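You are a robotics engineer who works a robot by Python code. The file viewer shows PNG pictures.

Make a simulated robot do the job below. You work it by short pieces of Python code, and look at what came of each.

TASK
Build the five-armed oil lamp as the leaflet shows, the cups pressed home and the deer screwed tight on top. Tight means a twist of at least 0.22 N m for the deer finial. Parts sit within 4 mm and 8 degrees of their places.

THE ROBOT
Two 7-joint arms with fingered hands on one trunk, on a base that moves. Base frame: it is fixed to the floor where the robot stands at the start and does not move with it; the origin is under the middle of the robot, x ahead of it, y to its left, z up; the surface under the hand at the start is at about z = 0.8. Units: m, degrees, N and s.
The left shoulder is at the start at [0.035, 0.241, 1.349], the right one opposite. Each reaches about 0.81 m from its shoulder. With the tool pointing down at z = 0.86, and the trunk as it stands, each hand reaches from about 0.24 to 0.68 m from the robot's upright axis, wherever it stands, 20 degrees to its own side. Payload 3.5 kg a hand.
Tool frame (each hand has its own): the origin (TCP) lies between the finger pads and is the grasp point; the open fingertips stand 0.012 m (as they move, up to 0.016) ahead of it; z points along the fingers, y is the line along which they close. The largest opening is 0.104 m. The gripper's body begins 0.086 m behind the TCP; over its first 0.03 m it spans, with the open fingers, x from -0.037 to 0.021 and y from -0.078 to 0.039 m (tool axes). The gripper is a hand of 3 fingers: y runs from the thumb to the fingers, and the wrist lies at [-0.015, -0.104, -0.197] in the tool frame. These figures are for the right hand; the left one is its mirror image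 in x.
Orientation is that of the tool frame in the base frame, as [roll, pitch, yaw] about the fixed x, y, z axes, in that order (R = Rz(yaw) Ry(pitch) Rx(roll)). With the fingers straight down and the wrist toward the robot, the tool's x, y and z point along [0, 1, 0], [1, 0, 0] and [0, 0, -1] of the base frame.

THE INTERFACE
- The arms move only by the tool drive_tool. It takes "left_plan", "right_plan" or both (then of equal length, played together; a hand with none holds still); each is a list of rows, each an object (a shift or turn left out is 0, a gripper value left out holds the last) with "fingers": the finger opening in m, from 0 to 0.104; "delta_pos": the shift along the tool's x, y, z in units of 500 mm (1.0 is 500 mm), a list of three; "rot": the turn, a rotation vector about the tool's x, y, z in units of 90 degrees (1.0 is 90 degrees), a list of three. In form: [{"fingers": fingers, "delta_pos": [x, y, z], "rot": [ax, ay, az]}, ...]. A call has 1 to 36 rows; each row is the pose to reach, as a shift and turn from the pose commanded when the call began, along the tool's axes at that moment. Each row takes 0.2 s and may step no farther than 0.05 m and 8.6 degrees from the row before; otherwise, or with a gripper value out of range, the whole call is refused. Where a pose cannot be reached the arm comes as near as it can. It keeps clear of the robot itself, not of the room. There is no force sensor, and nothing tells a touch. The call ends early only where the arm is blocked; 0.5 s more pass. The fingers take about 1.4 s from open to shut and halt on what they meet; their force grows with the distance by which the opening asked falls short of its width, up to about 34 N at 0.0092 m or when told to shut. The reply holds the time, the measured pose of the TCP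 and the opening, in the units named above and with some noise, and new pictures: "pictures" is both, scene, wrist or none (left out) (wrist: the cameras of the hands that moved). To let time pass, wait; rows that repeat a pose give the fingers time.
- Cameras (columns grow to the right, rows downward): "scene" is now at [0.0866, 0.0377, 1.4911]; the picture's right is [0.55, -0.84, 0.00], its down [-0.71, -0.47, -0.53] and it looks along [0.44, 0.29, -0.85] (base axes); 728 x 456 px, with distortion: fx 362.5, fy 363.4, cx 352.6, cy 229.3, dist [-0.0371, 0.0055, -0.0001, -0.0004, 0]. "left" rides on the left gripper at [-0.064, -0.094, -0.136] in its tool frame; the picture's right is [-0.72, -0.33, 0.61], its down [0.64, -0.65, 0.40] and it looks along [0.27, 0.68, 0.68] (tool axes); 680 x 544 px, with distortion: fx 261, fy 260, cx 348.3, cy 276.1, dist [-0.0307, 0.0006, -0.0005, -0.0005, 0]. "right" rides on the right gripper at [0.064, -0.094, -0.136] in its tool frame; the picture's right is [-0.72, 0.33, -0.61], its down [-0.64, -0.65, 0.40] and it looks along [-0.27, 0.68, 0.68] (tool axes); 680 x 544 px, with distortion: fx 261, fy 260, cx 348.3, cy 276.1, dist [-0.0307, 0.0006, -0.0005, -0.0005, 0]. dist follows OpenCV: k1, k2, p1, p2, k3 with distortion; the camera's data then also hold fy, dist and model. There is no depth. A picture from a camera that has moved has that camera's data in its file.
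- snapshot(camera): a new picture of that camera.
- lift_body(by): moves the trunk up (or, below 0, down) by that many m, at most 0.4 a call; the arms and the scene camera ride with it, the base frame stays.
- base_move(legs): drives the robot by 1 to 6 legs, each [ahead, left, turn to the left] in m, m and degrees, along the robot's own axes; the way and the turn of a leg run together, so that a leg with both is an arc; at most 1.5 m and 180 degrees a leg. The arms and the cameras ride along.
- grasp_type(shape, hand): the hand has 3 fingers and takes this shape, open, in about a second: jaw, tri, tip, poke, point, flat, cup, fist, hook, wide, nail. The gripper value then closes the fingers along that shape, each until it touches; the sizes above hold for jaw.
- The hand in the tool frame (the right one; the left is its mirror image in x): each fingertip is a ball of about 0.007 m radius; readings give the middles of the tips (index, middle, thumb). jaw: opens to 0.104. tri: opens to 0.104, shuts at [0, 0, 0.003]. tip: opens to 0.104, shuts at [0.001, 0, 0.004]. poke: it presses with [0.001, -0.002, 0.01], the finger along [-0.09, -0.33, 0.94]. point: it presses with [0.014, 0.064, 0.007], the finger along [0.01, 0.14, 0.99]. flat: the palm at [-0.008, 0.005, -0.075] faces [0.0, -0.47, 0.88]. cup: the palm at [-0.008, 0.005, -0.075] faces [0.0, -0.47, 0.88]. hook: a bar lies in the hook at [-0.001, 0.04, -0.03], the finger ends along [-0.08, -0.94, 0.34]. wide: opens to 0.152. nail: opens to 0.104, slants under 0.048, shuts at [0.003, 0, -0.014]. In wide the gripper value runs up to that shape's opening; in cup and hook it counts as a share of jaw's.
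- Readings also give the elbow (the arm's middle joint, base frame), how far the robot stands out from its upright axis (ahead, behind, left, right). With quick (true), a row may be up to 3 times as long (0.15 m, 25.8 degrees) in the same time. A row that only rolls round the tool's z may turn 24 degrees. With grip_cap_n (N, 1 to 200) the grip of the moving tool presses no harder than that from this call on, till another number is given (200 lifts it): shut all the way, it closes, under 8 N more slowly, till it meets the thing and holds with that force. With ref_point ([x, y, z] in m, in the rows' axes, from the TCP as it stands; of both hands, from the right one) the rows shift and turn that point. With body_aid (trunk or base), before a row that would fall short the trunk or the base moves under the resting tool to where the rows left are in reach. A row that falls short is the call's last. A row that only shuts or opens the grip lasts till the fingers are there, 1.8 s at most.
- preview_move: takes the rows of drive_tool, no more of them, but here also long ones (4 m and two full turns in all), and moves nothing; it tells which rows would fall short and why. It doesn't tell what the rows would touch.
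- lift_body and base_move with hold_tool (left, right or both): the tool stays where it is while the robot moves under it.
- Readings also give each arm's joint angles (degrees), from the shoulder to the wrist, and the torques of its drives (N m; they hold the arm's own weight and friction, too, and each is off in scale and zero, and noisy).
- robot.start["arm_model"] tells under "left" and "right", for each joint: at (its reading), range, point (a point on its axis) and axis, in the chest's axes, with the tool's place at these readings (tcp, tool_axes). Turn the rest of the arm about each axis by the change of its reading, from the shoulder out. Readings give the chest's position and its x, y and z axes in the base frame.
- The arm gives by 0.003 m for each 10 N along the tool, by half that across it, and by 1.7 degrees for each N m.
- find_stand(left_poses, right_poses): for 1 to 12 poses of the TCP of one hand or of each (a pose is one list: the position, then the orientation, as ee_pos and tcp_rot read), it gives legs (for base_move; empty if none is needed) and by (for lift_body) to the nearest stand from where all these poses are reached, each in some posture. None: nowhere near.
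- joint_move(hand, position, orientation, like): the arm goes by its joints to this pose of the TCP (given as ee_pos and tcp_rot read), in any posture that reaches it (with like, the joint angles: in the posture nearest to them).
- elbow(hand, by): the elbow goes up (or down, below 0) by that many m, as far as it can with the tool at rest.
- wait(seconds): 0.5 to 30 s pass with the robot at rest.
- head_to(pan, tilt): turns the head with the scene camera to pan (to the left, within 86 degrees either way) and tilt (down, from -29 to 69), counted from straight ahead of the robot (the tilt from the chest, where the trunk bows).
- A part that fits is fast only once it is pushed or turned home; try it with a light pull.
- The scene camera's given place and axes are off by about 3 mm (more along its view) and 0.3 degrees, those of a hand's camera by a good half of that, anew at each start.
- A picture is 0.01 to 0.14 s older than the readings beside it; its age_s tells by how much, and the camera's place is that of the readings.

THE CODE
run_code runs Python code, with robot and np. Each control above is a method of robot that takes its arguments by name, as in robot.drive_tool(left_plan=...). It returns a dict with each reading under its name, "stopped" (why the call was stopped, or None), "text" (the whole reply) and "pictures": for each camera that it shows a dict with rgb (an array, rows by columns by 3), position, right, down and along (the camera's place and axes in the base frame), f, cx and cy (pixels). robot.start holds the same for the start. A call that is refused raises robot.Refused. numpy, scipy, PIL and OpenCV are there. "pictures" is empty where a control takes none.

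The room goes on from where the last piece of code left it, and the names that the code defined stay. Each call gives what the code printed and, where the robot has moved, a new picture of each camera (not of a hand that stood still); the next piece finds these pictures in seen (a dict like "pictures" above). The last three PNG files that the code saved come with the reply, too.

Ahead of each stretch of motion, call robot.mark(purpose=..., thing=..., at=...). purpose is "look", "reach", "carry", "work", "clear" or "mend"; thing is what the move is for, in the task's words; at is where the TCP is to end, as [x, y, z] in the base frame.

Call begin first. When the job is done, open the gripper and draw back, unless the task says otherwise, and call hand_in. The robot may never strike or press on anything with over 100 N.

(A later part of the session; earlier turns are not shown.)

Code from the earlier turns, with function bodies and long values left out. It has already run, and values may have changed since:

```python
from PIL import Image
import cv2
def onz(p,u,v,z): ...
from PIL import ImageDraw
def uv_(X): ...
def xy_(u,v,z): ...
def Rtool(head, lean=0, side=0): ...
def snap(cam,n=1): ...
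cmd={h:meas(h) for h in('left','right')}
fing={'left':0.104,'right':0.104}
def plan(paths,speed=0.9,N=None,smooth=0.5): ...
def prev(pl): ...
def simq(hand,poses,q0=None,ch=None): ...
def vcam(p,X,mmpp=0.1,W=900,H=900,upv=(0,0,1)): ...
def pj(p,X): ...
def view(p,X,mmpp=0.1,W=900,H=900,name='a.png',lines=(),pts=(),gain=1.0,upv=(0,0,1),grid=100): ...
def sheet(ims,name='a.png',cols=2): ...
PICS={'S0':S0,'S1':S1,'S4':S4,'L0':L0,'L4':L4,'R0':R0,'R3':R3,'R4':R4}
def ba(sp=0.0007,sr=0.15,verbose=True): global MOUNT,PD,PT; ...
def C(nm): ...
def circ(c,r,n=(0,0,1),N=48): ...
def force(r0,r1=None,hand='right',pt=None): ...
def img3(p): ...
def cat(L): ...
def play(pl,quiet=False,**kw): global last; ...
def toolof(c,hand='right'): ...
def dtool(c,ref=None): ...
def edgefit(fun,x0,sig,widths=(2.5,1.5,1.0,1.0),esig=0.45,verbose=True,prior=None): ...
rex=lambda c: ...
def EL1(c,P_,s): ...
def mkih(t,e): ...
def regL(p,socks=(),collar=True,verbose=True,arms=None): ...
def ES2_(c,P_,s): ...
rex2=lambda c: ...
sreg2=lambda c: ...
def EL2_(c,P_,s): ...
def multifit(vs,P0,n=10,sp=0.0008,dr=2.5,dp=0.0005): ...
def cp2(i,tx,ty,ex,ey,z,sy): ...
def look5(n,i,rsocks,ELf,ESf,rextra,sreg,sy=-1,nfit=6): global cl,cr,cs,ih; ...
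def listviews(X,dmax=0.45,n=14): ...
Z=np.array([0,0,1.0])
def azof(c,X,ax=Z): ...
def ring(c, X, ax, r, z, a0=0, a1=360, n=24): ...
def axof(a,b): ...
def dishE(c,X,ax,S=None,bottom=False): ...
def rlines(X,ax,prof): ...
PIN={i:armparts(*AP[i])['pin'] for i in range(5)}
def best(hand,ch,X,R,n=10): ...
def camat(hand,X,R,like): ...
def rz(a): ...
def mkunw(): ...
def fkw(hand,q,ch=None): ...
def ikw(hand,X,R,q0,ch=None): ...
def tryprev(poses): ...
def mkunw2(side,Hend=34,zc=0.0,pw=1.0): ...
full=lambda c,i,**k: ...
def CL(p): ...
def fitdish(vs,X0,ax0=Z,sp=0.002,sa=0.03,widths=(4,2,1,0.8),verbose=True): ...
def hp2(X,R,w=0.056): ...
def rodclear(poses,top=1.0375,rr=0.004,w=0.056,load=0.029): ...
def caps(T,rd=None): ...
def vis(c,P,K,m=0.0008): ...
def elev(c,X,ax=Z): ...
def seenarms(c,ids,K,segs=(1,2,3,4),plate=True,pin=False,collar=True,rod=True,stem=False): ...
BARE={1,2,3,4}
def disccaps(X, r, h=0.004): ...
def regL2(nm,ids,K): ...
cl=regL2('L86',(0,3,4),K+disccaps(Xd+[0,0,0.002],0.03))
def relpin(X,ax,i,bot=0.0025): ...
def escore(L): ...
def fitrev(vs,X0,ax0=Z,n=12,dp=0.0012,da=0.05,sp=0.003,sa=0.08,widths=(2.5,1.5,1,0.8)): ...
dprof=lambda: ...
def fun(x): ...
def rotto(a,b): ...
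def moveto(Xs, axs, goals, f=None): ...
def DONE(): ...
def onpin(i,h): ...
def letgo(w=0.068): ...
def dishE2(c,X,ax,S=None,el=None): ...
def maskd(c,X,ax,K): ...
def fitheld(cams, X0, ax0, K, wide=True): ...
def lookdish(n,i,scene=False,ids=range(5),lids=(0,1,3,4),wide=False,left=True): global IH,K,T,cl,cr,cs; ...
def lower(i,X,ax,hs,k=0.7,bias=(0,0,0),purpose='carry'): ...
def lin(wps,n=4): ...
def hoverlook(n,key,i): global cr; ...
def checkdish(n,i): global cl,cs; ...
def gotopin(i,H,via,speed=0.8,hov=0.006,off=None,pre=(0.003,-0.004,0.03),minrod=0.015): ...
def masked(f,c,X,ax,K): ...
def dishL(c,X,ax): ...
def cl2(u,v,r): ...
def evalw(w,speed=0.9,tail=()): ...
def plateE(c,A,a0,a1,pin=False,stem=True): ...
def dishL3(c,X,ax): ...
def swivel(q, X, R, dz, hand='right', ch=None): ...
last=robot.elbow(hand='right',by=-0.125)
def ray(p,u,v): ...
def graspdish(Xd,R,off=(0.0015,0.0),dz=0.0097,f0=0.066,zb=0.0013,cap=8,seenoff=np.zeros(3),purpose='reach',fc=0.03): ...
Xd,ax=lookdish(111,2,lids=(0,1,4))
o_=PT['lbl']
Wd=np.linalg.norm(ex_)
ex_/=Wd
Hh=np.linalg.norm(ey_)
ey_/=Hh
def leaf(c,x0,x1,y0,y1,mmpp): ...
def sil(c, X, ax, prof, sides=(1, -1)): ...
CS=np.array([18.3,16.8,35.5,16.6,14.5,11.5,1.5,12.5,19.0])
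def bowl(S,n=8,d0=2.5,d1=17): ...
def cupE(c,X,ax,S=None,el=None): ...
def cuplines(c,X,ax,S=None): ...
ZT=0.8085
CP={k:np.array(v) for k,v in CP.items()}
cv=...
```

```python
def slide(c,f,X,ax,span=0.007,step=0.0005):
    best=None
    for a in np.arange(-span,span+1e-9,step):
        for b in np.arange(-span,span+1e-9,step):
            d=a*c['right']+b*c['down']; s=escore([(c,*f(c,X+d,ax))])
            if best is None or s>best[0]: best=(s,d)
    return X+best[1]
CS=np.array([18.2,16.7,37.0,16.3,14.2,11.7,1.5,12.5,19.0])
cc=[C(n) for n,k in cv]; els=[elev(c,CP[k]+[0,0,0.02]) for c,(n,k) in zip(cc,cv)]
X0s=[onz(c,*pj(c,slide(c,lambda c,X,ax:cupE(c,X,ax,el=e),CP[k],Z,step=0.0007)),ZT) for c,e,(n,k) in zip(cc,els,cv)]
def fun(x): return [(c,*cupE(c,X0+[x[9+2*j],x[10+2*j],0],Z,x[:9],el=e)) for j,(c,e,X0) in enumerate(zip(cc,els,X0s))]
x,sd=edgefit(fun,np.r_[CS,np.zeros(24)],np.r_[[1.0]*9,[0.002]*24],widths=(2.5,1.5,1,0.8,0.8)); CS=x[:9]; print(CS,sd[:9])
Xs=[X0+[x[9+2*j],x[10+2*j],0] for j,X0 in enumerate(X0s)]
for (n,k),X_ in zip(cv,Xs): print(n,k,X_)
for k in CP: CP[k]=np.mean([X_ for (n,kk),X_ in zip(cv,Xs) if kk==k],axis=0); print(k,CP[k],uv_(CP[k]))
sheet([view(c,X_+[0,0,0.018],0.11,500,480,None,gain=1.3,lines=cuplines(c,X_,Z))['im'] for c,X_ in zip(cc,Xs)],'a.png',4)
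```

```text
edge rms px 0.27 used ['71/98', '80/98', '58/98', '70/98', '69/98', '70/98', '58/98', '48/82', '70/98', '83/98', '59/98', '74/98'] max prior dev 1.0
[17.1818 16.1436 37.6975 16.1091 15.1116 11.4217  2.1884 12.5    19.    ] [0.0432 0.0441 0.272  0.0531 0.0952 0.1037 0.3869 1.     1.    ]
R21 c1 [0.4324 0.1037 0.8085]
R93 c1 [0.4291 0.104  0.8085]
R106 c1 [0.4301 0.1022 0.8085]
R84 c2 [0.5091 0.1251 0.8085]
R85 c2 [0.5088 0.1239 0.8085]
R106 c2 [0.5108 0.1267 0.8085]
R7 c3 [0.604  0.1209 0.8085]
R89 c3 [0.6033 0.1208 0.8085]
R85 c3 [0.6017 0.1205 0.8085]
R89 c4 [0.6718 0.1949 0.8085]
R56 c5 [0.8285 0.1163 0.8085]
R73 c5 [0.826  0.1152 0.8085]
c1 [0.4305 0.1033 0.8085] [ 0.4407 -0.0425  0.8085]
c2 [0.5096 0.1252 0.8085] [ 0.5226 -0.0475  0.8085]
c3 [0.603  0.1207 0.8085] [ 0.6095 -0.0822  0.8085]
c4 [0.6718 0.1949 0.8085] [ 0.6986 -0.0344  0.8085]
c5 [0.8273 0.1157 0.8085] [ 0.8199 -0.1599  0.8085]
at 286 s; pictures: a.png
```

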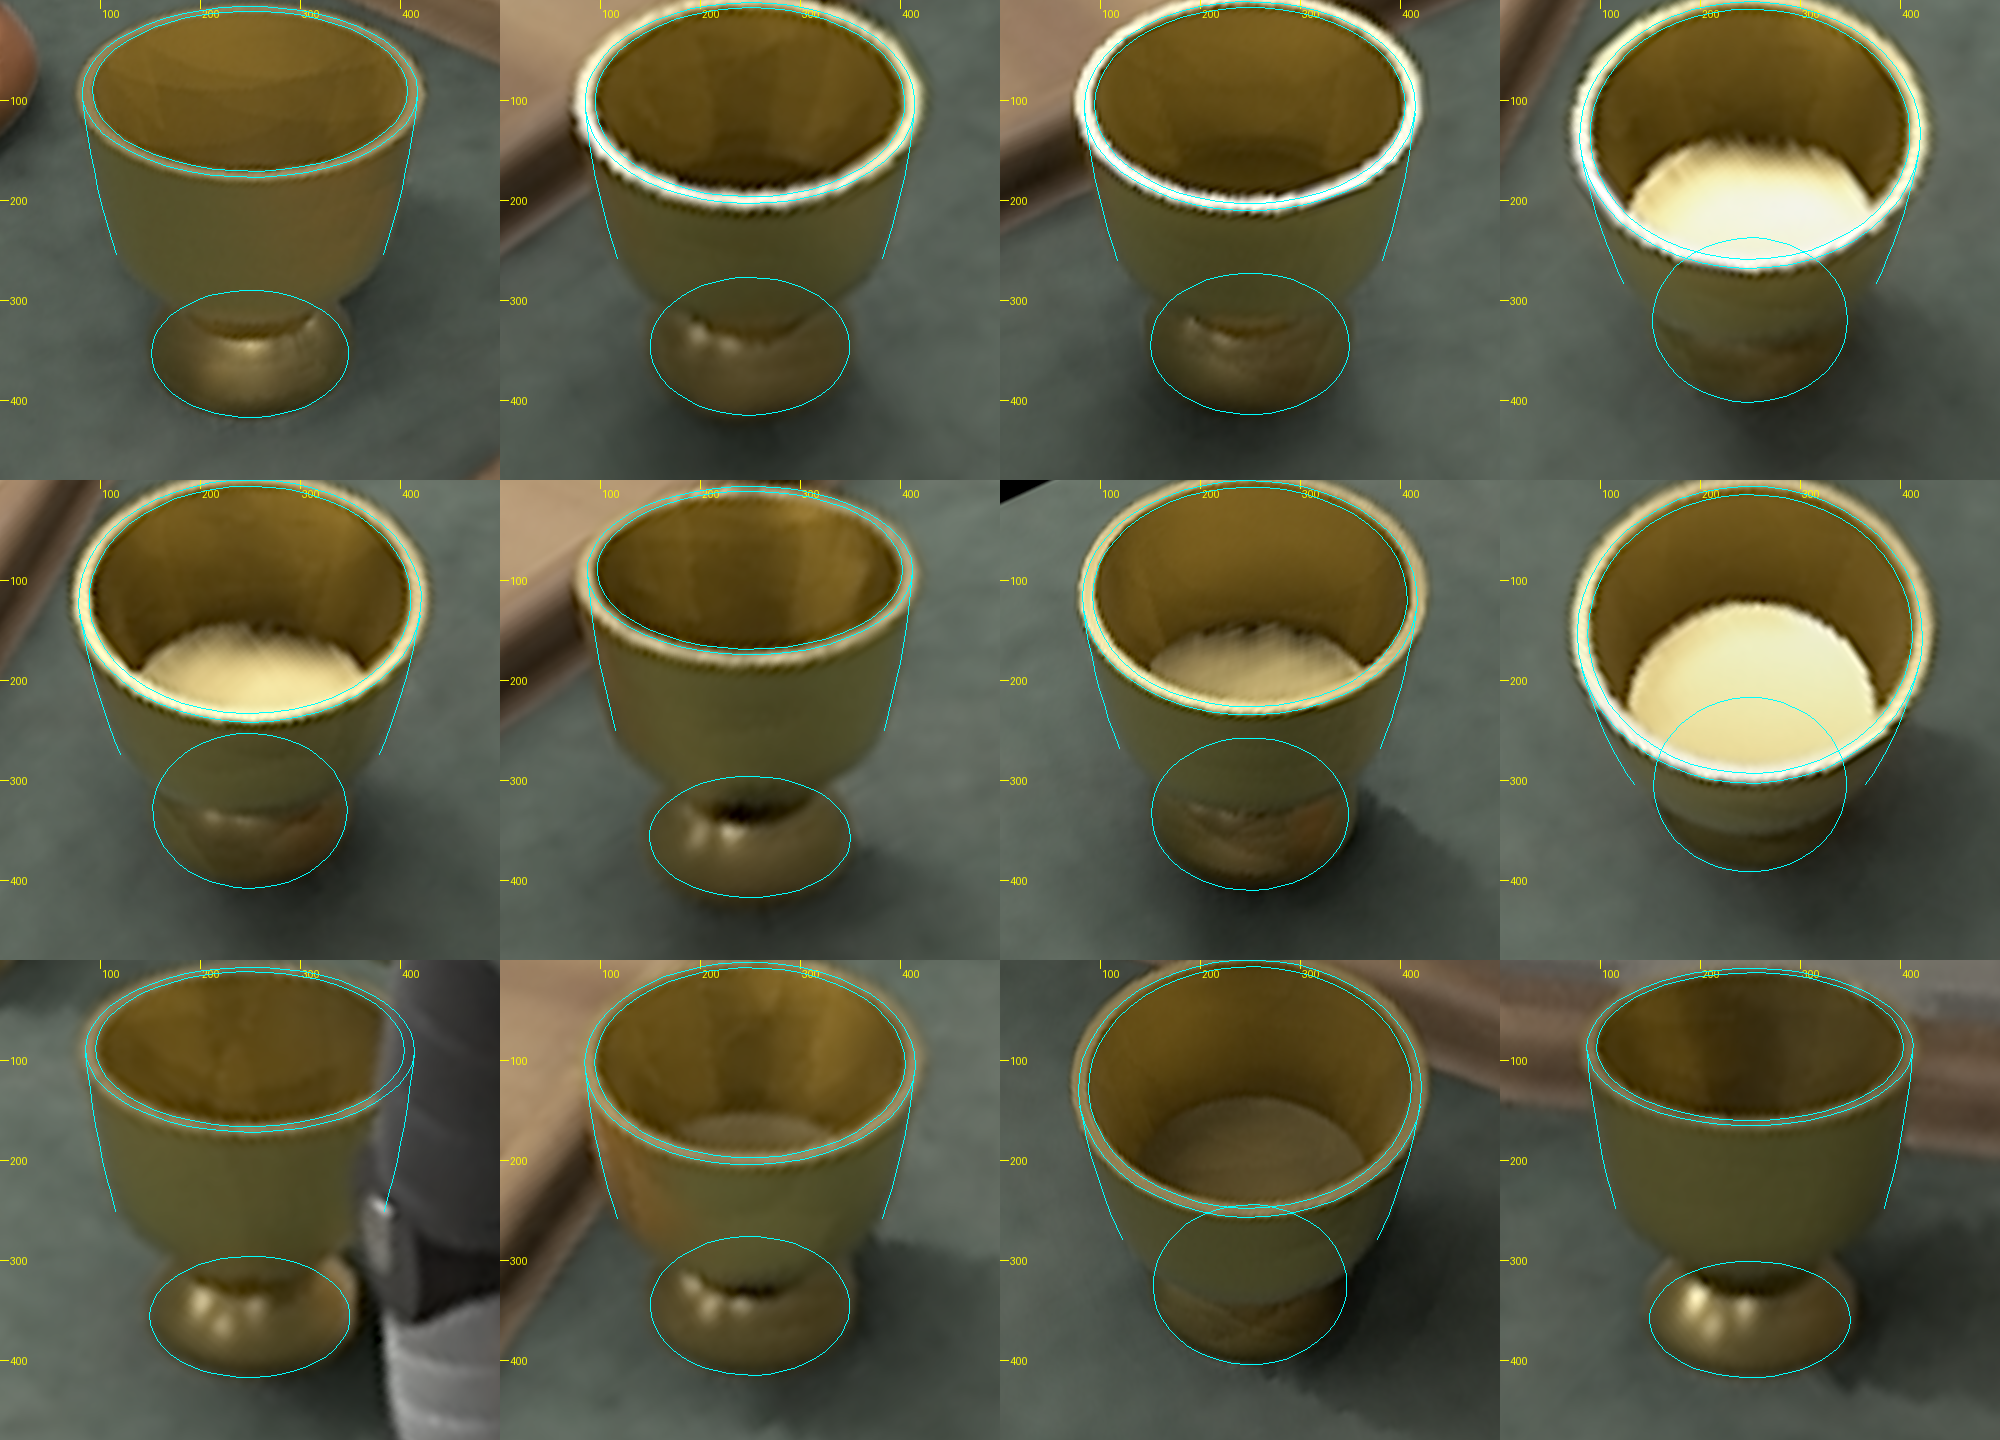

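```python
CS[0]=17.35; CS[1]=16.05; CS[5]=11.6
LAMP=[(PIN[i]+[0,0,0.012],0.032) for i in range(5)]+[(PT['rod'],0.005)]
def armclear(qs,ch=None):
    m=1
    for q in qs:
        x,R_,p=fkw('right',q[0] if isinstance(q,tuple) else q,ch)
        for a,b,r in((p[1],p[3],0.058),(p[3],p[5],0.042)):
            for t in np.linspace(0,1,9):
                for P_,rr in LAMP: m=min(m,np.linalg.norm(a+t*(b-a)-P_)-r-rr)
    return m
X,R=cmd['right']; Xh=CP['c4']+[0,0,0.072]; Hd=22
w=[(X+[0.004,-0.003,0.045],R,0.066),(np.array([0.53,0.26,0.995]),Rtool(36),0.06),(Xh+[-0.025,0.01,0.055],Rtool(Hd+2),0.056),(Xh,Rtool(Hd),0.056)]
p,qq,m,e,dq=evalw(w); print(tryprev(p),qq[-1][0].round(0),uv_(qq[-1][2]),armclear(qq))
Xp=PIN[0]+[0,0,0.035]; p1=lin([(Xh,Rtool(Hd)),(Xh-[0,0,0.04],Rtool(Hd)),(Xh+[-0.02,0.02,0.07],Rtool(Hd+3)),((0.52,0.36,1.05),Rtool(40)),((0.40,0.50,1.05),Rtool(50)),(Xp+[0.005,0.003,0.03],Rtool(55)),(Xp-[0,0,0.015],Rtool(55))],3)
q1=simq('right',p1,qq[-1][0]); print(tryprev(p+p1),q1[-1][0].round(0),q1[-1][2],armclear(q1),rodclear(p1,w=0.035,load=0.035))
```

```text
every row is in reach [  8.  25.  15.  82.  12. -59.  18.] [ 0.3264 -0.1331  1.0841] 0.13479839913706299
every row is in reach [ 24.  -3. -35.  97. -11. -85.  35.] [0.261  0.1402 1.0779] 0.07884818920195394 0.06751606027846252
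at 286 s; pictures: scene
```

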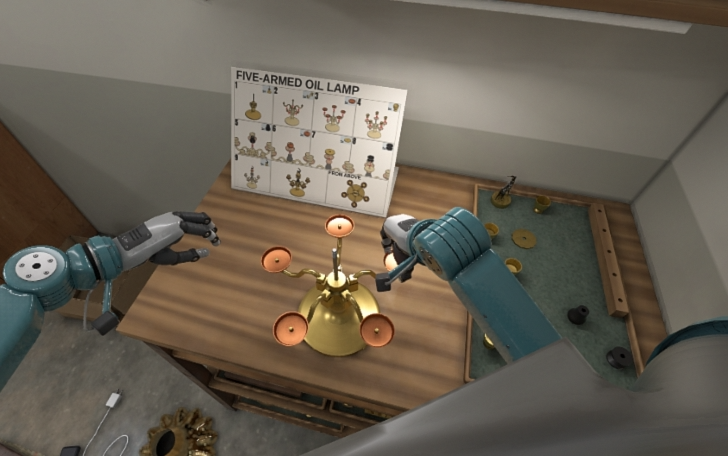

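```python
import time
w=[(np.array(a[0]),a[1],a[2]) for a in w]
letgo(0.066); THING='first brass cup'
pl=plan({'right':w},speed=0.9); r=prev(pl); print(rodclear(pl['right'],load=0.0))
assert 'every row' in r['text']
robot.mark(purpose='reach',thing=THING,at=w[-1][0].tolist()); play(pl)
n=112
PICS['R%d'%n]=snap('right',5); PICS['L%d'%n]=snap('left',6); PICS['S%d'%n]=snap('scene',6)
cr=C('R%d'%n); KK=caps(toolof(cr)); print(dtool(cr))
Xc,axc=fitrev([(cr,masked(lambda c,X,ax:cupE(c,X,ax),cr,CP['c4'],Z,KK))],CP['c4'],n=8,dp=0.0015,da=0,sa=0.003); print(Xc,(Xc-CP['c4'])*1000)
ims=checkdish(n,2)
sheet([view(cr,Xc+[0,0,0.02],0.12,900,720,None,gain=1.4,lines=cuplines(cr,Xc,axc))['im']]+ims+[view(cl,PIN[2],0.1,900,720,None,gain=1.2)['im']],'a.png',2)
```

```text
width 0.0641
11 rows; every row is in reach
right fingertips at the last pose, as now bent (base frame): [[0.705, 0.215, 0.874], [0.712, 0.2, 0.874], [0.633, 0.179, 0.875]]
0.08588374520668543
right pos [0.6713 0.1951 0.8782] meas-cmd mm [-0.5  0.2 -2.3] rot [-0.11  0.28 -0.1 ] w 0.0564 q [7.7, 25.4, 15.2, 81.5, 12.1, -58.5, 18.0] tq [6.24, 7.53, 3.42, 4.64, -0.12, 0.77, -0.03] elbow [0.3512, -0.0194, 1.0845]
t 290.2 chest [0.0029, 0.1391, 1.3506] stopped None
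(array([ 0.3, -0.3, -1.5]), array([-0.06,  0.24, -0.04]))
scores [23.8, 21.8, 21.8, 21.2, 20.4, 20.0, 19.6, 18.0] sd [0.5  0.15 0.68] [0.2 0.2]
[0.6709 0.1976 0.8128] [-0.8446  2.7189  4.2948]
edge rms px 0.29 used ['182/207'] max prior dev 0.6
L112 [ 0.2 -0.   0.2] [-0.05  0.04 -0.06]
edge rms px 0.29 used ['182/202'] max prior dev 0.7
S112 [-1.1 -0.9  0.3] [-0.03  0.08  0.03]
scores [39.1, 39.1, 37.9, 37.8, 37.8, 37.7] sd [0.19 0.14 0.16] [0.3 0.4]
hole bottom - pin top mm [-0.75 -0.25  0.01] up -12.69 axis diff deg [1.2 1.4]
at 290 s; pictures: scene, right, a.png
```

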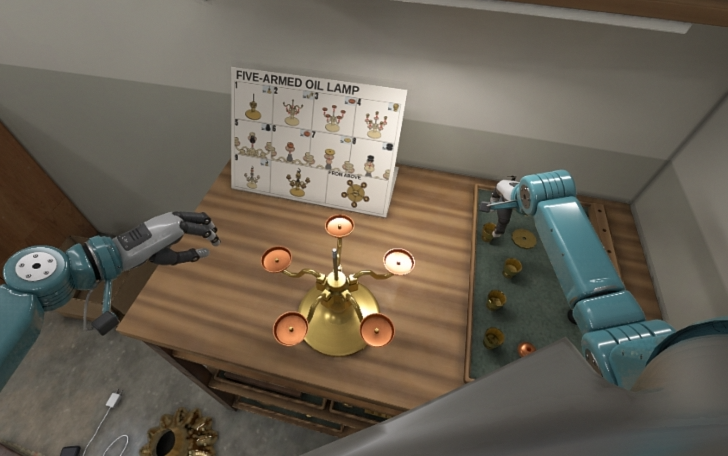

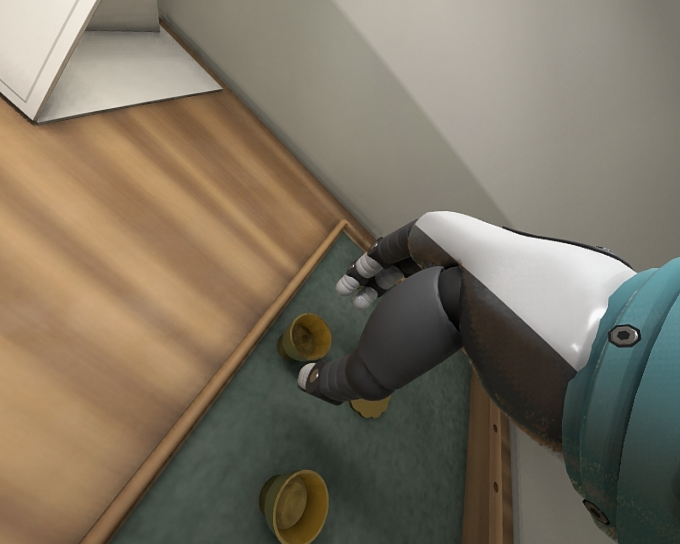

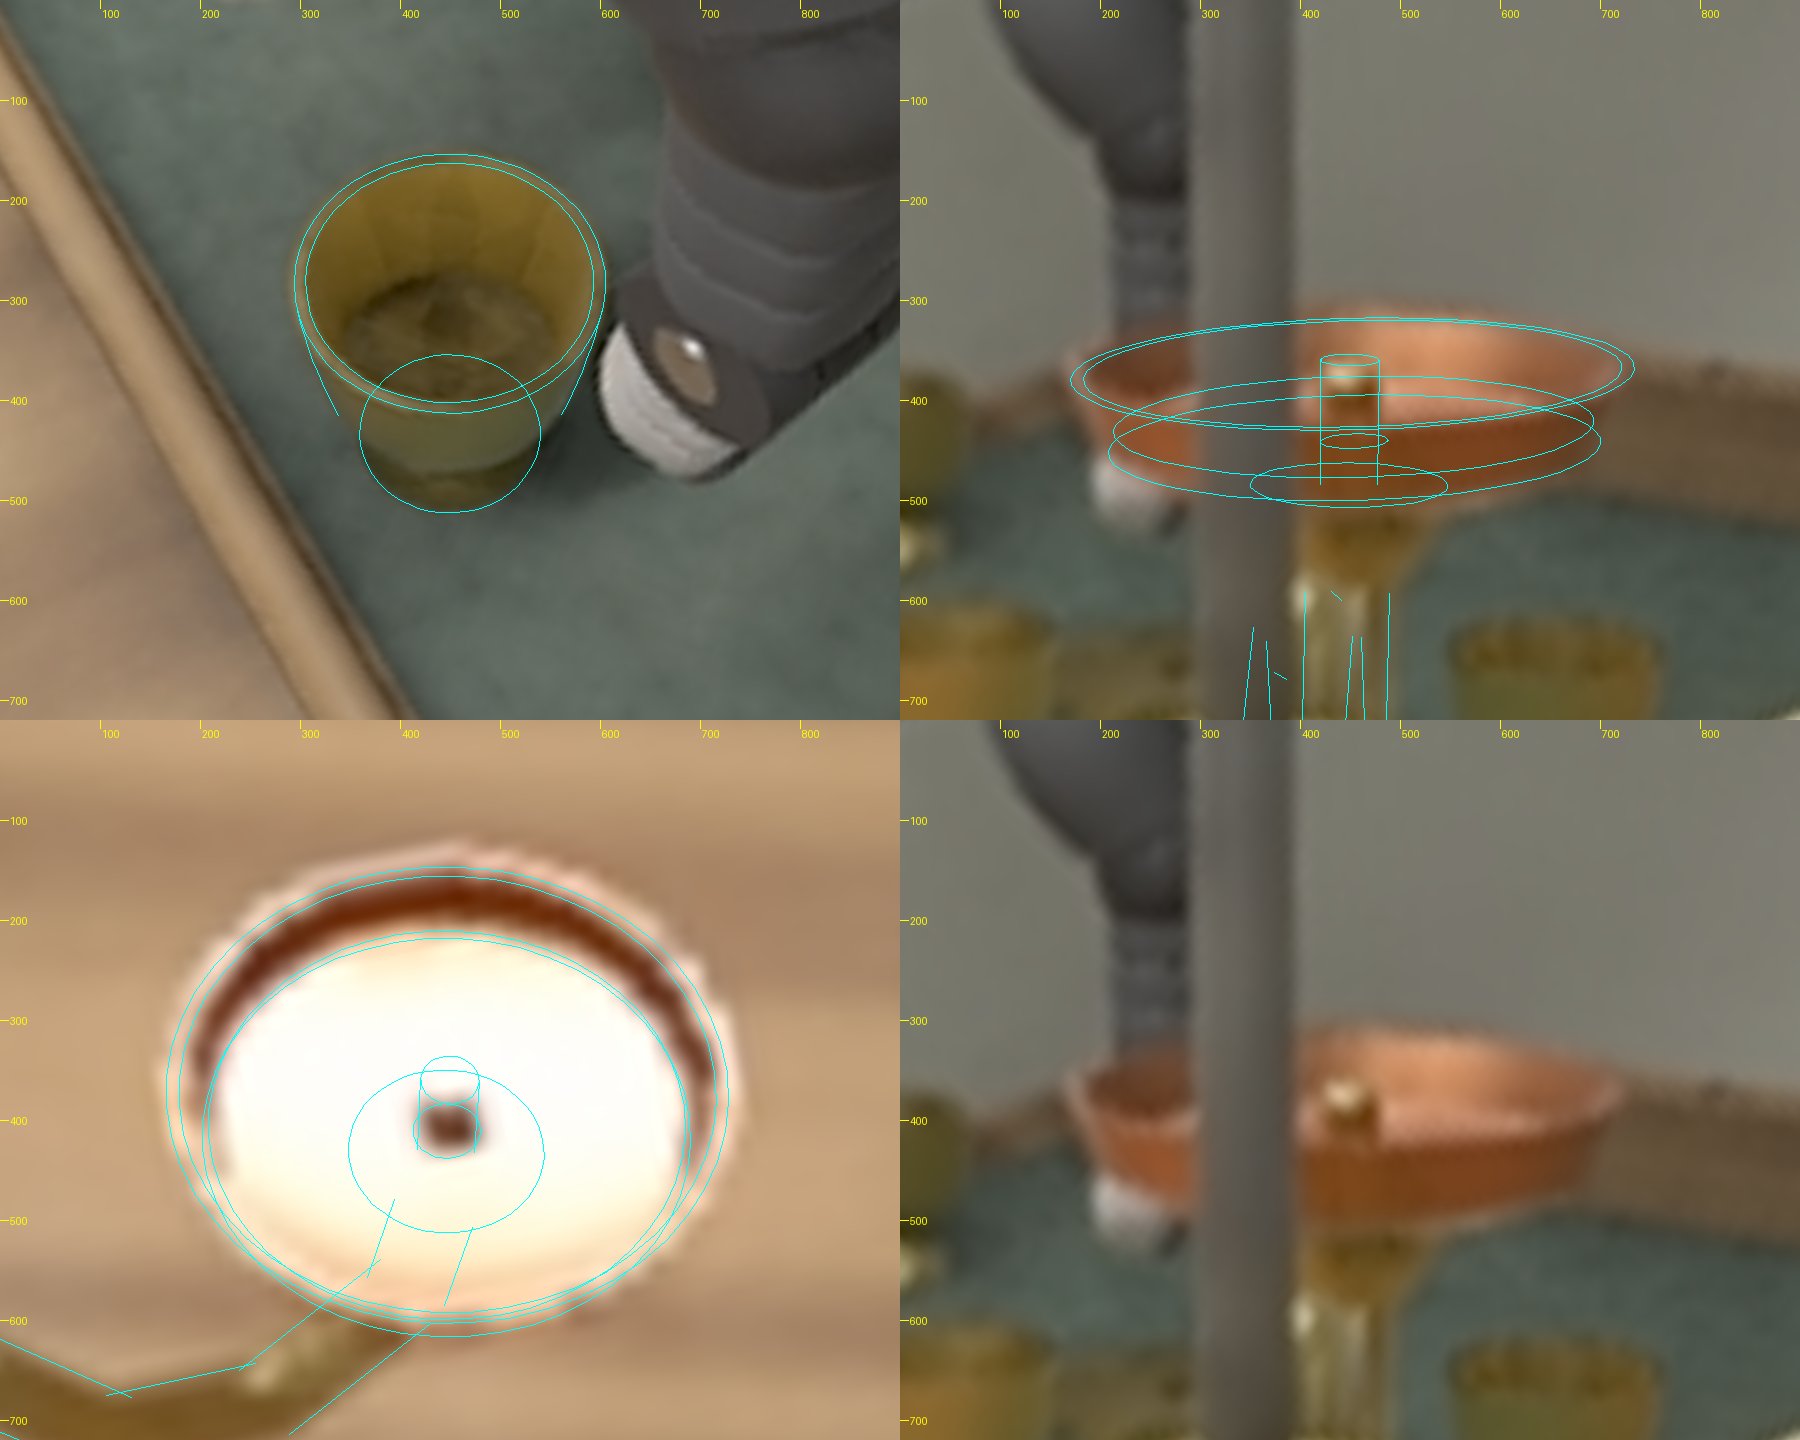

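```python
print(listviews(CP['c4']+[0,0,0.02],0.4,20)); print(listviews(CP['c3']+[0,0,0.02],0.4,20))
ims=[view(cr,CP[k]+[0,0,0.02],0.1,700,700,None,gain=1.6,lines=cuplines(cr,CP[k],Z))['im'] for k in('c4','c3')]
ims+=[view(cr,CP[k]+[0,0,0.02],0.1,700,700,None,gain=1.6)['im'] for k in('c4','c3')]
sheet(ims,'a.png',2)
```

```text
['R112:218/az168/el59', 'R89:246/az-139/el41', 'R65:305/az-113/el40', 'R5:317/az-121/el31', 'R85:317/az-151/el24', 'R6:321/az-122/el31', 'R8:322/az-122/el40', 'R84:330/az-151/el29', 'R38:352/az-115/el58', 'R4:362/az-125/el41', 'R24:376/az-174/el25', 'R23:376/az-174/el25']
['R89:182/az-146/el62', 'R112:215/az113/el60', 'R7:218/az-115/el48', 'R85:234/az-160/el34', 'R5:238/az-114/el43', 'R6:242/az-115/el44', 'R84:253/az-160/el39', 'R8:255/az-115/el54', 'R4:294/az-121/el54', 'R99:308/az-119/el22', 'R38:313/az-97/el72', 'R98:322/az-118/el28', 'R107:336/az-142/el28', 'R106:338/az-141/el28', 'R93:358/az-147/el26']
at 290 s; pictures: a.png
```

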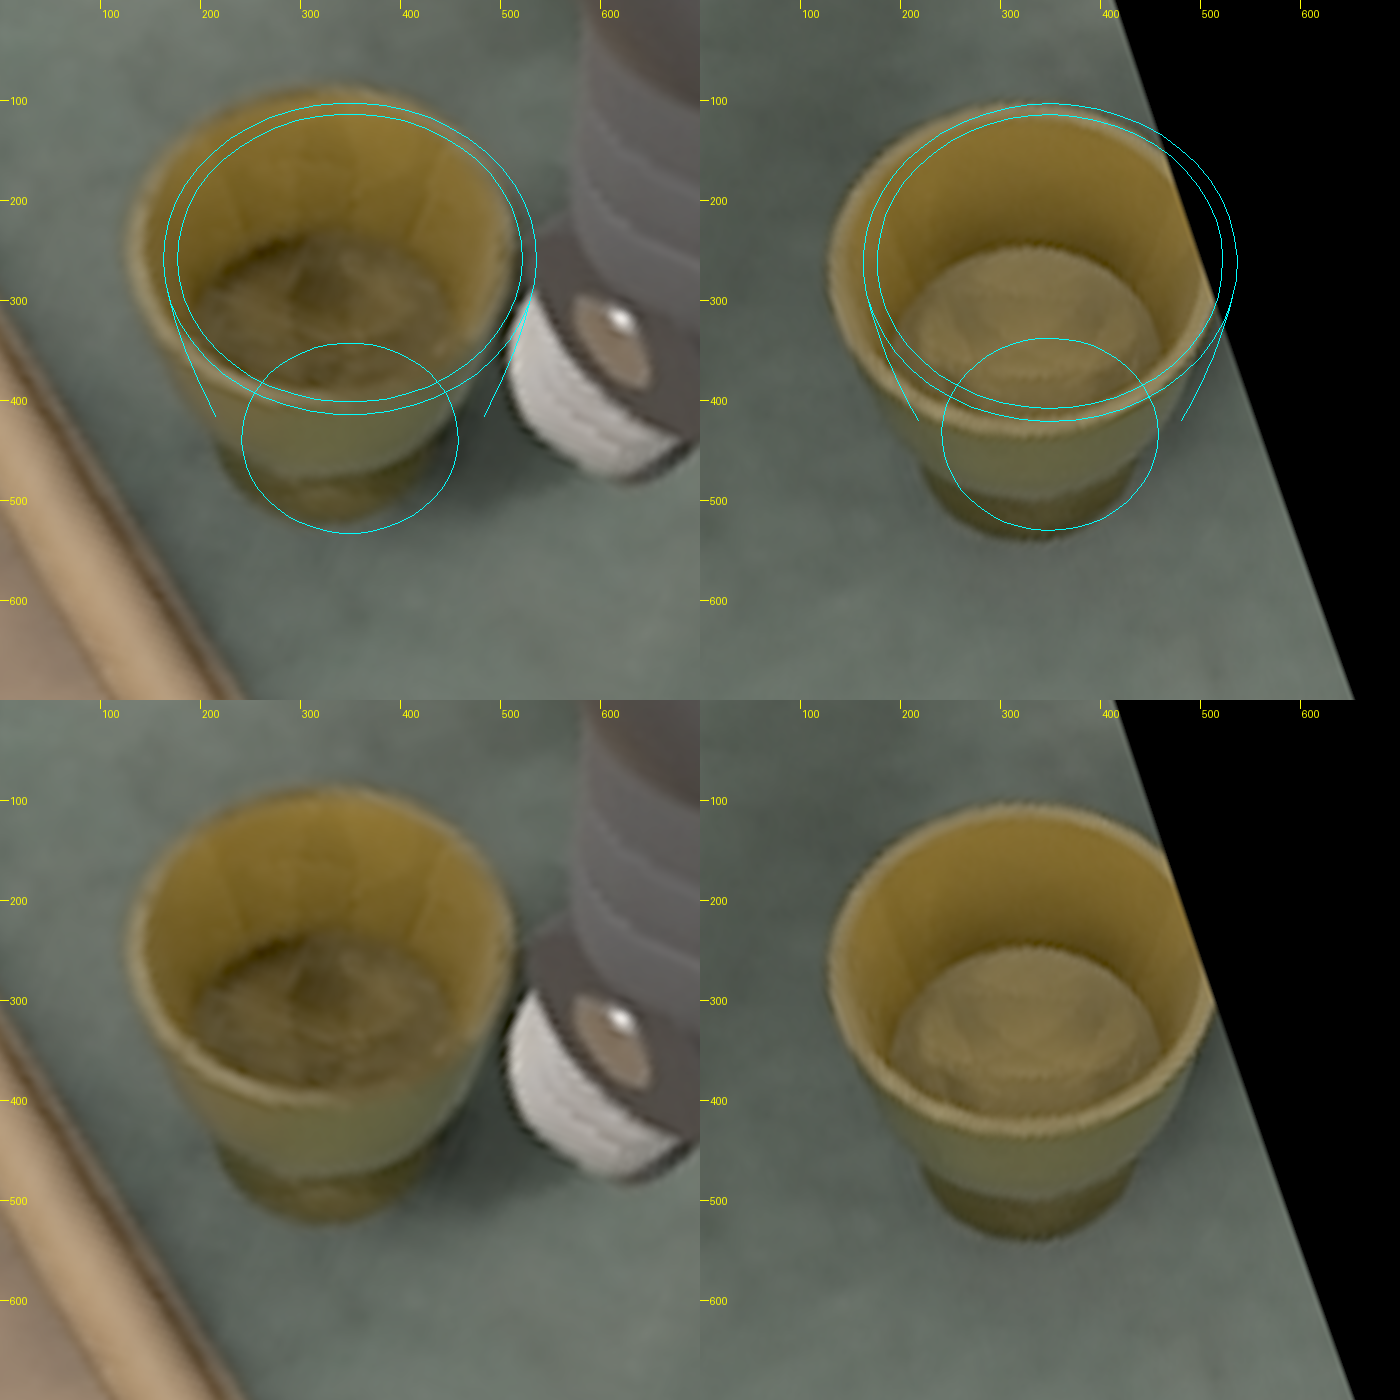

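```python
cand=[]
for k in CP:
    for s in listviews(CP[k]+[0,0,0.02],0.26,30):
        cand.append((k,s))
print(cand)
sel=[]
for k,s in cand:
    nm=s.split(':')[0]; d=float(s.split(':')[1].split('/')[0]); 
    if nm[0]=='R' and int(''.join(ch for ch in nm if ch.isdigit()))>=84 and d<235: sel.append((k,nm,s))
ims=[]
for k,nm,s in sel[:20]:
    im=view(C(nm),CP[k]+[0,0,0.02],0.14,400,400,None,gain=1.6,grid=0)['im']; ImageDraw.Draw(im).text((5,5),k+' '+s,fill=(255,255,0)); ims.append(im)
sheet(ims,'a.png',5)
```

```text
[('c1', 'R85:139/az-104/el69'), ('c1', 'R84:168/az-103/el73'), ('c1', 'R21:174/az63/el35'), ('c1', 'R20:175/az63/el35'), ('c1', 'R18:179/az63/el37'), ('c1', 'R19:180/az63/el37'), ('c1', 'R16:190/az63/el41'), ('c1', 'R17:190/az63/el41'), ('c1', 'R22:193/az62/el42'), ('c1', 'R107:237/az-110/el42'), ('c1', 'R106:240/az-110/el42'), ('c1', 'R93:245/az-121/el41'), ('c2', 'R22:167/az97/el51'), ('c2', 'R85:173/az-142/el49'), ('c2', 'R84:197/az-142/el54'), ('c3', 'R89:182/az-146/el62'), ('c3', 'R112:215/az113/el60'), ('c3', 'R7:218/az-115/el48'), ('c3', 'R85:234/az-160/el34'), ('c3', 'R5:238/az-114/el43'), ('c3', 'R6:242/az-115/el44'), ('c3', 'R84:253/az-160/el39'), ('c3', 'R8:255/az-115/el54'), ('c4', 'R112:218/az168/el59'), ('c4', 'R89:246/az-139/el41'), ('c5', 'R56:173/az-134/el52'), ('c5', 'R55:184/az-132/el55'), ('c5', 'R40:210/az-142/el43'), ('c5', 'R41:212/az-143/el43'), ('c5', 'R39:219/az-142/el46'), ('c5', 'R42:224/az-142/el46')]
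at 290 s; pictures: a.png
```

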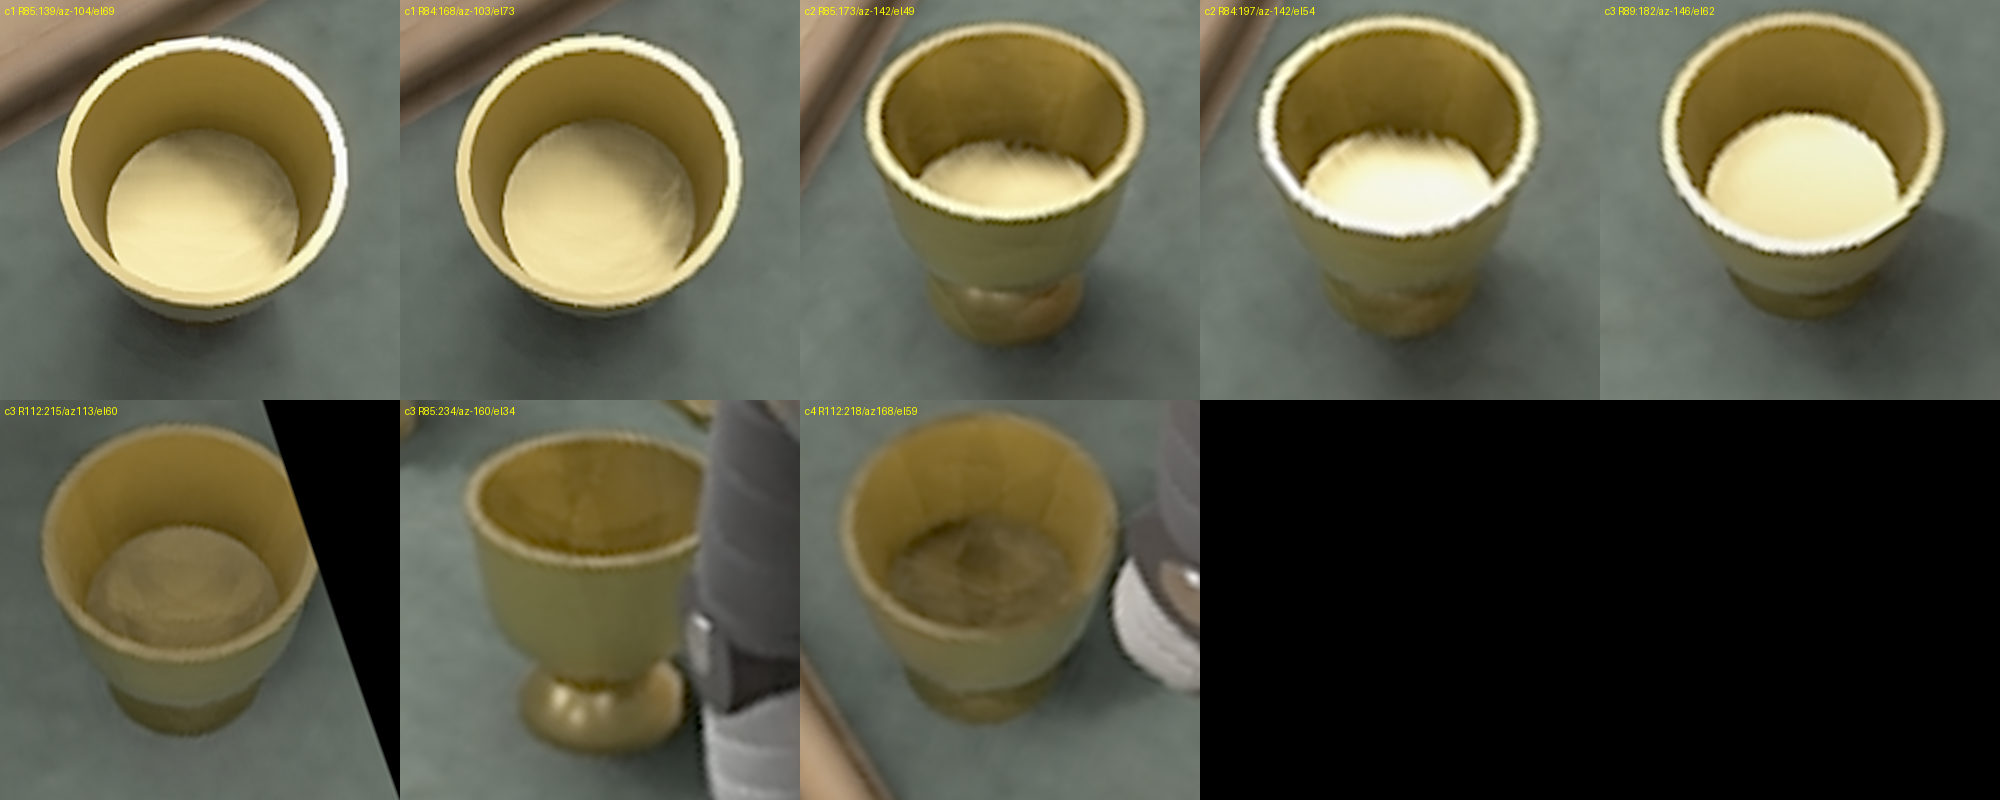

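```python
def cupE(c,X,ax,S=None,el=None):
    S=CS if S is None else S; el=elev(c,X+ax*0.03,ax) if el is None else el
    L=[ring(c,X,ax,S[0],S[2],n=40),ring(c,X,ax,S[1],S[2],n=30) if el>25 else ring(c,X,ax,S[1],S[2],120,240,10)]
    if el<62: L.append(sil(c,X,ax,bowl(S,8,4,17)))
    if el<60: L.append(ring(c,X,ax,S[5],S[6],-75 if el<42 else -50,75 if el<42 else 50,16))
    if el>42: a=45 if el<52 else 75; L.append(ring(c,X,ax,S[7],S[8],180-a,180+a,18))
    return cat(L)
def cuplines(c,X,ax,S=None):
    S=CS if S is None else S; p=sil(c,X,ax,bowl(S,10,0,19))[0]; return [circ(X+ax*S[2]/1000,S[0]/1000,ax),circ(X+ax*S[2]/1000,S[1]/1000,ax),circ(X+ax*S[6]/1000,S[5]/1000,ax),p[:10],p[10:],(circ(X+ax*S[8]/1000,S[7]/1000,ax),(255,0,255))]
VS=[('c1','R85'),('c1','R84'),('c2','R85'),('c2','R84'),('c3','R89'),('c3','R112'),('c3','R85'),('c4','R112')]
S0=np.array([18.0,16.4,37.7,16.4,15.3,11.6,2.2,13.2,19.0]); cams_=[C(nm) for k,nm in VS]; X0s=[]; els=[]
for (k,nm),c in zip(VS,cams_):
    el=elev(c,CP[k]+[0,0,0.02]); els.append(el); X0s.append(slide(c,lambda c,X,ax:cupE(c,X,ax,S0,el),CP[k],Z,span=0.004,step=0.0004))
def fun(x):
    o=[]
    for j,c in enumerate(cams_):
        P_,T_=cupE(c,X0s[j]+x[9+3*j:12+3*j],Z,x[:9],els[j])
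        if j==6: ok=pj(c,P_)[:,0]<1e9; v_=vcam(c,CP['c3']+[0,0,0.02],0.14,400,400,(0,0,1)); ok=pj(v_,cupE(c,X0s[j],Z,S0,els[j])[0])[:,0]<280; P_,T_=P_[ok],T_[ok]
        o.append((c,P_,T_))
    return o
x,sd=edgefit(fun,np.r_[S0,np.zeros(3*len(VS))],np.r_[np.ones(9)*1.5,np.tile([0.002,0.002,0.001],len(VS))],widths=(1.2,1,0.8,0.8))
print(x[:9].round(2),sd[:9].round(2)); ims=[]
for j,c in enumerate(cams_):
    Xj=X0s[j]+x[9+3*j:12+3*j]; print(VS[j],((Xj-CP[VS[j][0]])*1000).round(1))
    ims.append(view(c,Xj+[0,0,0.02],0.11,500,500,None,gain=1.6,grid=0,lines=cuplines(c,Xj,Z,x[:9]))['im'])
sheet(ims,'a.png',4); xs_=x.copy()
```

```text
edge rms px 0.16 used ['87/88', '86/88', '106/120', '102/120', '97/104', '88/104', '65/74', '89/120'] max prior dev 0.7
[17.88 16.23 37.58 16.18 15.88 11.84  2.12 13.51 18.86] [0.08 0.07 0.59 0.09 0.14 0.22 0.77 0.09 0.67]
('c1', 'R85') [-0.1 -1.7 -0.6]
('c1', 'R84') [-0.4 -1.   0.1]
('c2', 'R85') [ 0.3 -0.5 -0.6]
('c2', 'R84') [ 0.1  0.5 -0. ]
('c3', 'R89') [1.1 0.4 0.3]
('c3', 'R112') [1.5 2.7 2.1]
('c3', 'R85') [-0.1  0.2 -0.5]
('c4', 'R112') [0.9 2.5 1.7]
at 290 s; pictures: a.png
```

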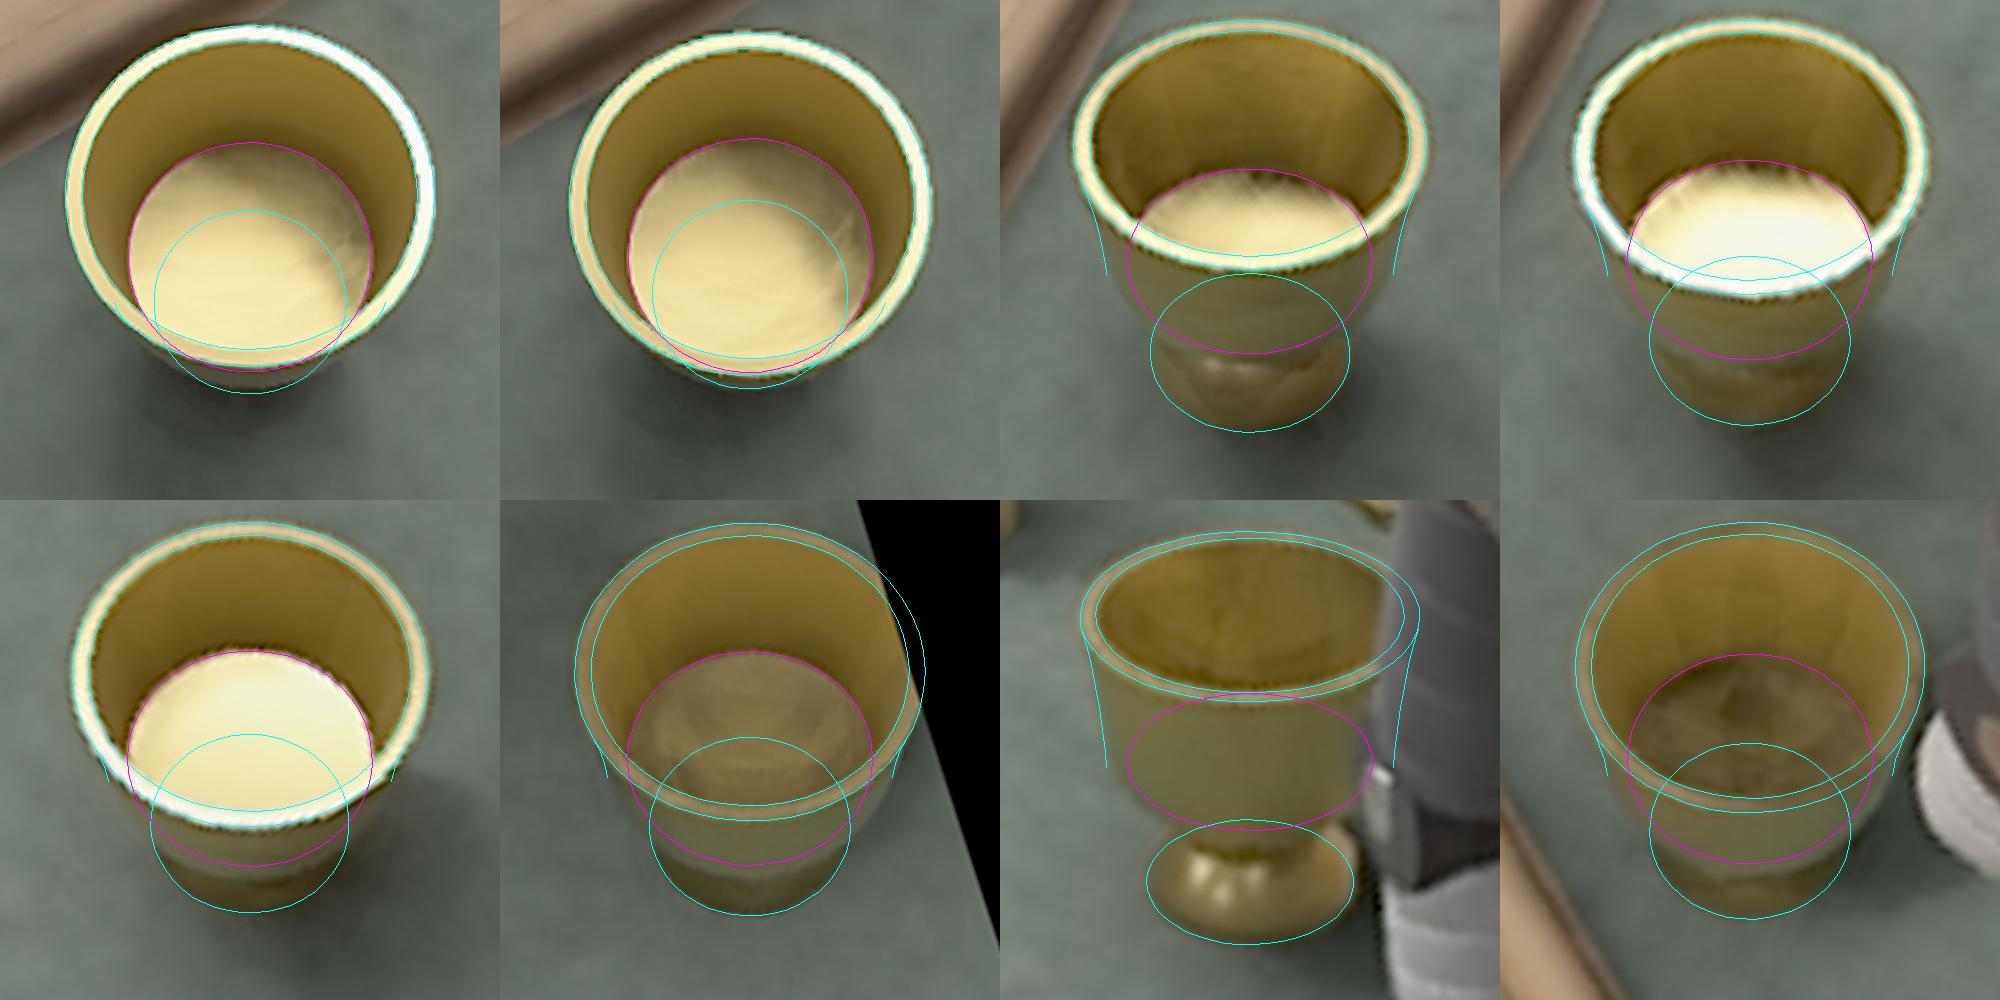

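```python
CS=np.array([17.88,16.23,37.58,16.35,15.4,11.84,2.12,13.51,18.86])
def graspcup(Xc,R,seenoff,off=(0.002,0.0),dz=0.0331,f0=0.054,cap=25,fc=0.015,purpose='reach'):
    Xg=Xc+R[:,0]*off[0]+R[:,1]*off[1]+[0,0,dz]-seenoff
    robot.mark(purpose=purpose,thing=THING,at=Xg.tolist())
    X0=cmd['right'][0]; h=X0[2]-Xg[2]
    rows=[(Xg+[0,0,h*0.65],R,(fing['right']+f0)/2),(Xg+[0,0,h*0.27],R,f0),(Xg+[0,0,0.002],R,f0),(Xg,R,f0),(Xg,R,fc)]
    r0=last; play({'right':rows},grip_cap_n=cap); print(last['right_fingertips'],force(r0)[0])
Xc=X0s[7]+xs_[9+21:12+21]; print(Xc); so=np.array(dtool(cr)[0])/1000
graspcup(Xc,Rtool(22),so)
n=113; PICS['R%d'%n]=snap('right',5); cr=C('R%d'%n); T=toolof(cr); KK=caps(T); print(dtool(cr))
Xq,axq=fitrev([(cr,masked(lambda c,X,ax:cupE(c,X,ax,el=52),cr,Xc,Z,KK))],Xc,n=8,dp=0.001,da=0.02); print(Xq,(Xq-Xc)*1000,np.degrees(axq[:2]))
IH=(T[1].T@(Xq-T[0]),T[1].T@axq); print('in hand',(IH[0]*1000).round(1),np.degrees(IH[1][:2]).round(1))
sheet([view(cr,Xq+[0,0,0.025],0.1,900,800,None,gain=1.6,lines=l)['im'] for l in(cuplines(cr,Xq,axq),())],'a.png',2)
```

```text
[0.6727 0.1974 0.8102]
right pos [0.6716 0.1984 0.8428] meas-cmd mm [-0.1 -1.1 -2. ] rot [-0.11  0.28 -0.1 ] w 0.0235 q [9.6, 23.6, 13.7, 73.5, 10.3, -51.7, 17.9] tq [7.16, 7.75, 3.34, 4.43, -0.01, 0.85, -0.08] elbow [0.3501, -0.0078, 1.0788]
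t 292.4 chest [0.003, 0.139, 1.3506] stopped None
[[0.0059, 0.0165, 0.0039], [-0.0105, 0.0193, 0.004], [-0.0001, -0.021, 0.0028]] [-0.2192 -0.5635  0.2872]
(array([-0.6,  1.5, -2.3]), array([-0.05,  0.22,  0.06]))
scores [26.8, 26.7, 26.7, 26.7, 18.8, 18.3, 17.3, 13.6] sd [0.73 0.24 1.  ] [0.3 0.5]
[0.6697 0.1967 0.8102] [-3.0512 -0.644  -0.0063] [ 3.5003 -0.6067]
in hand [-3.5 -2.8 32.3] [-1.8  2.8]
at 292 s; pictures: scene, right, a.png
```

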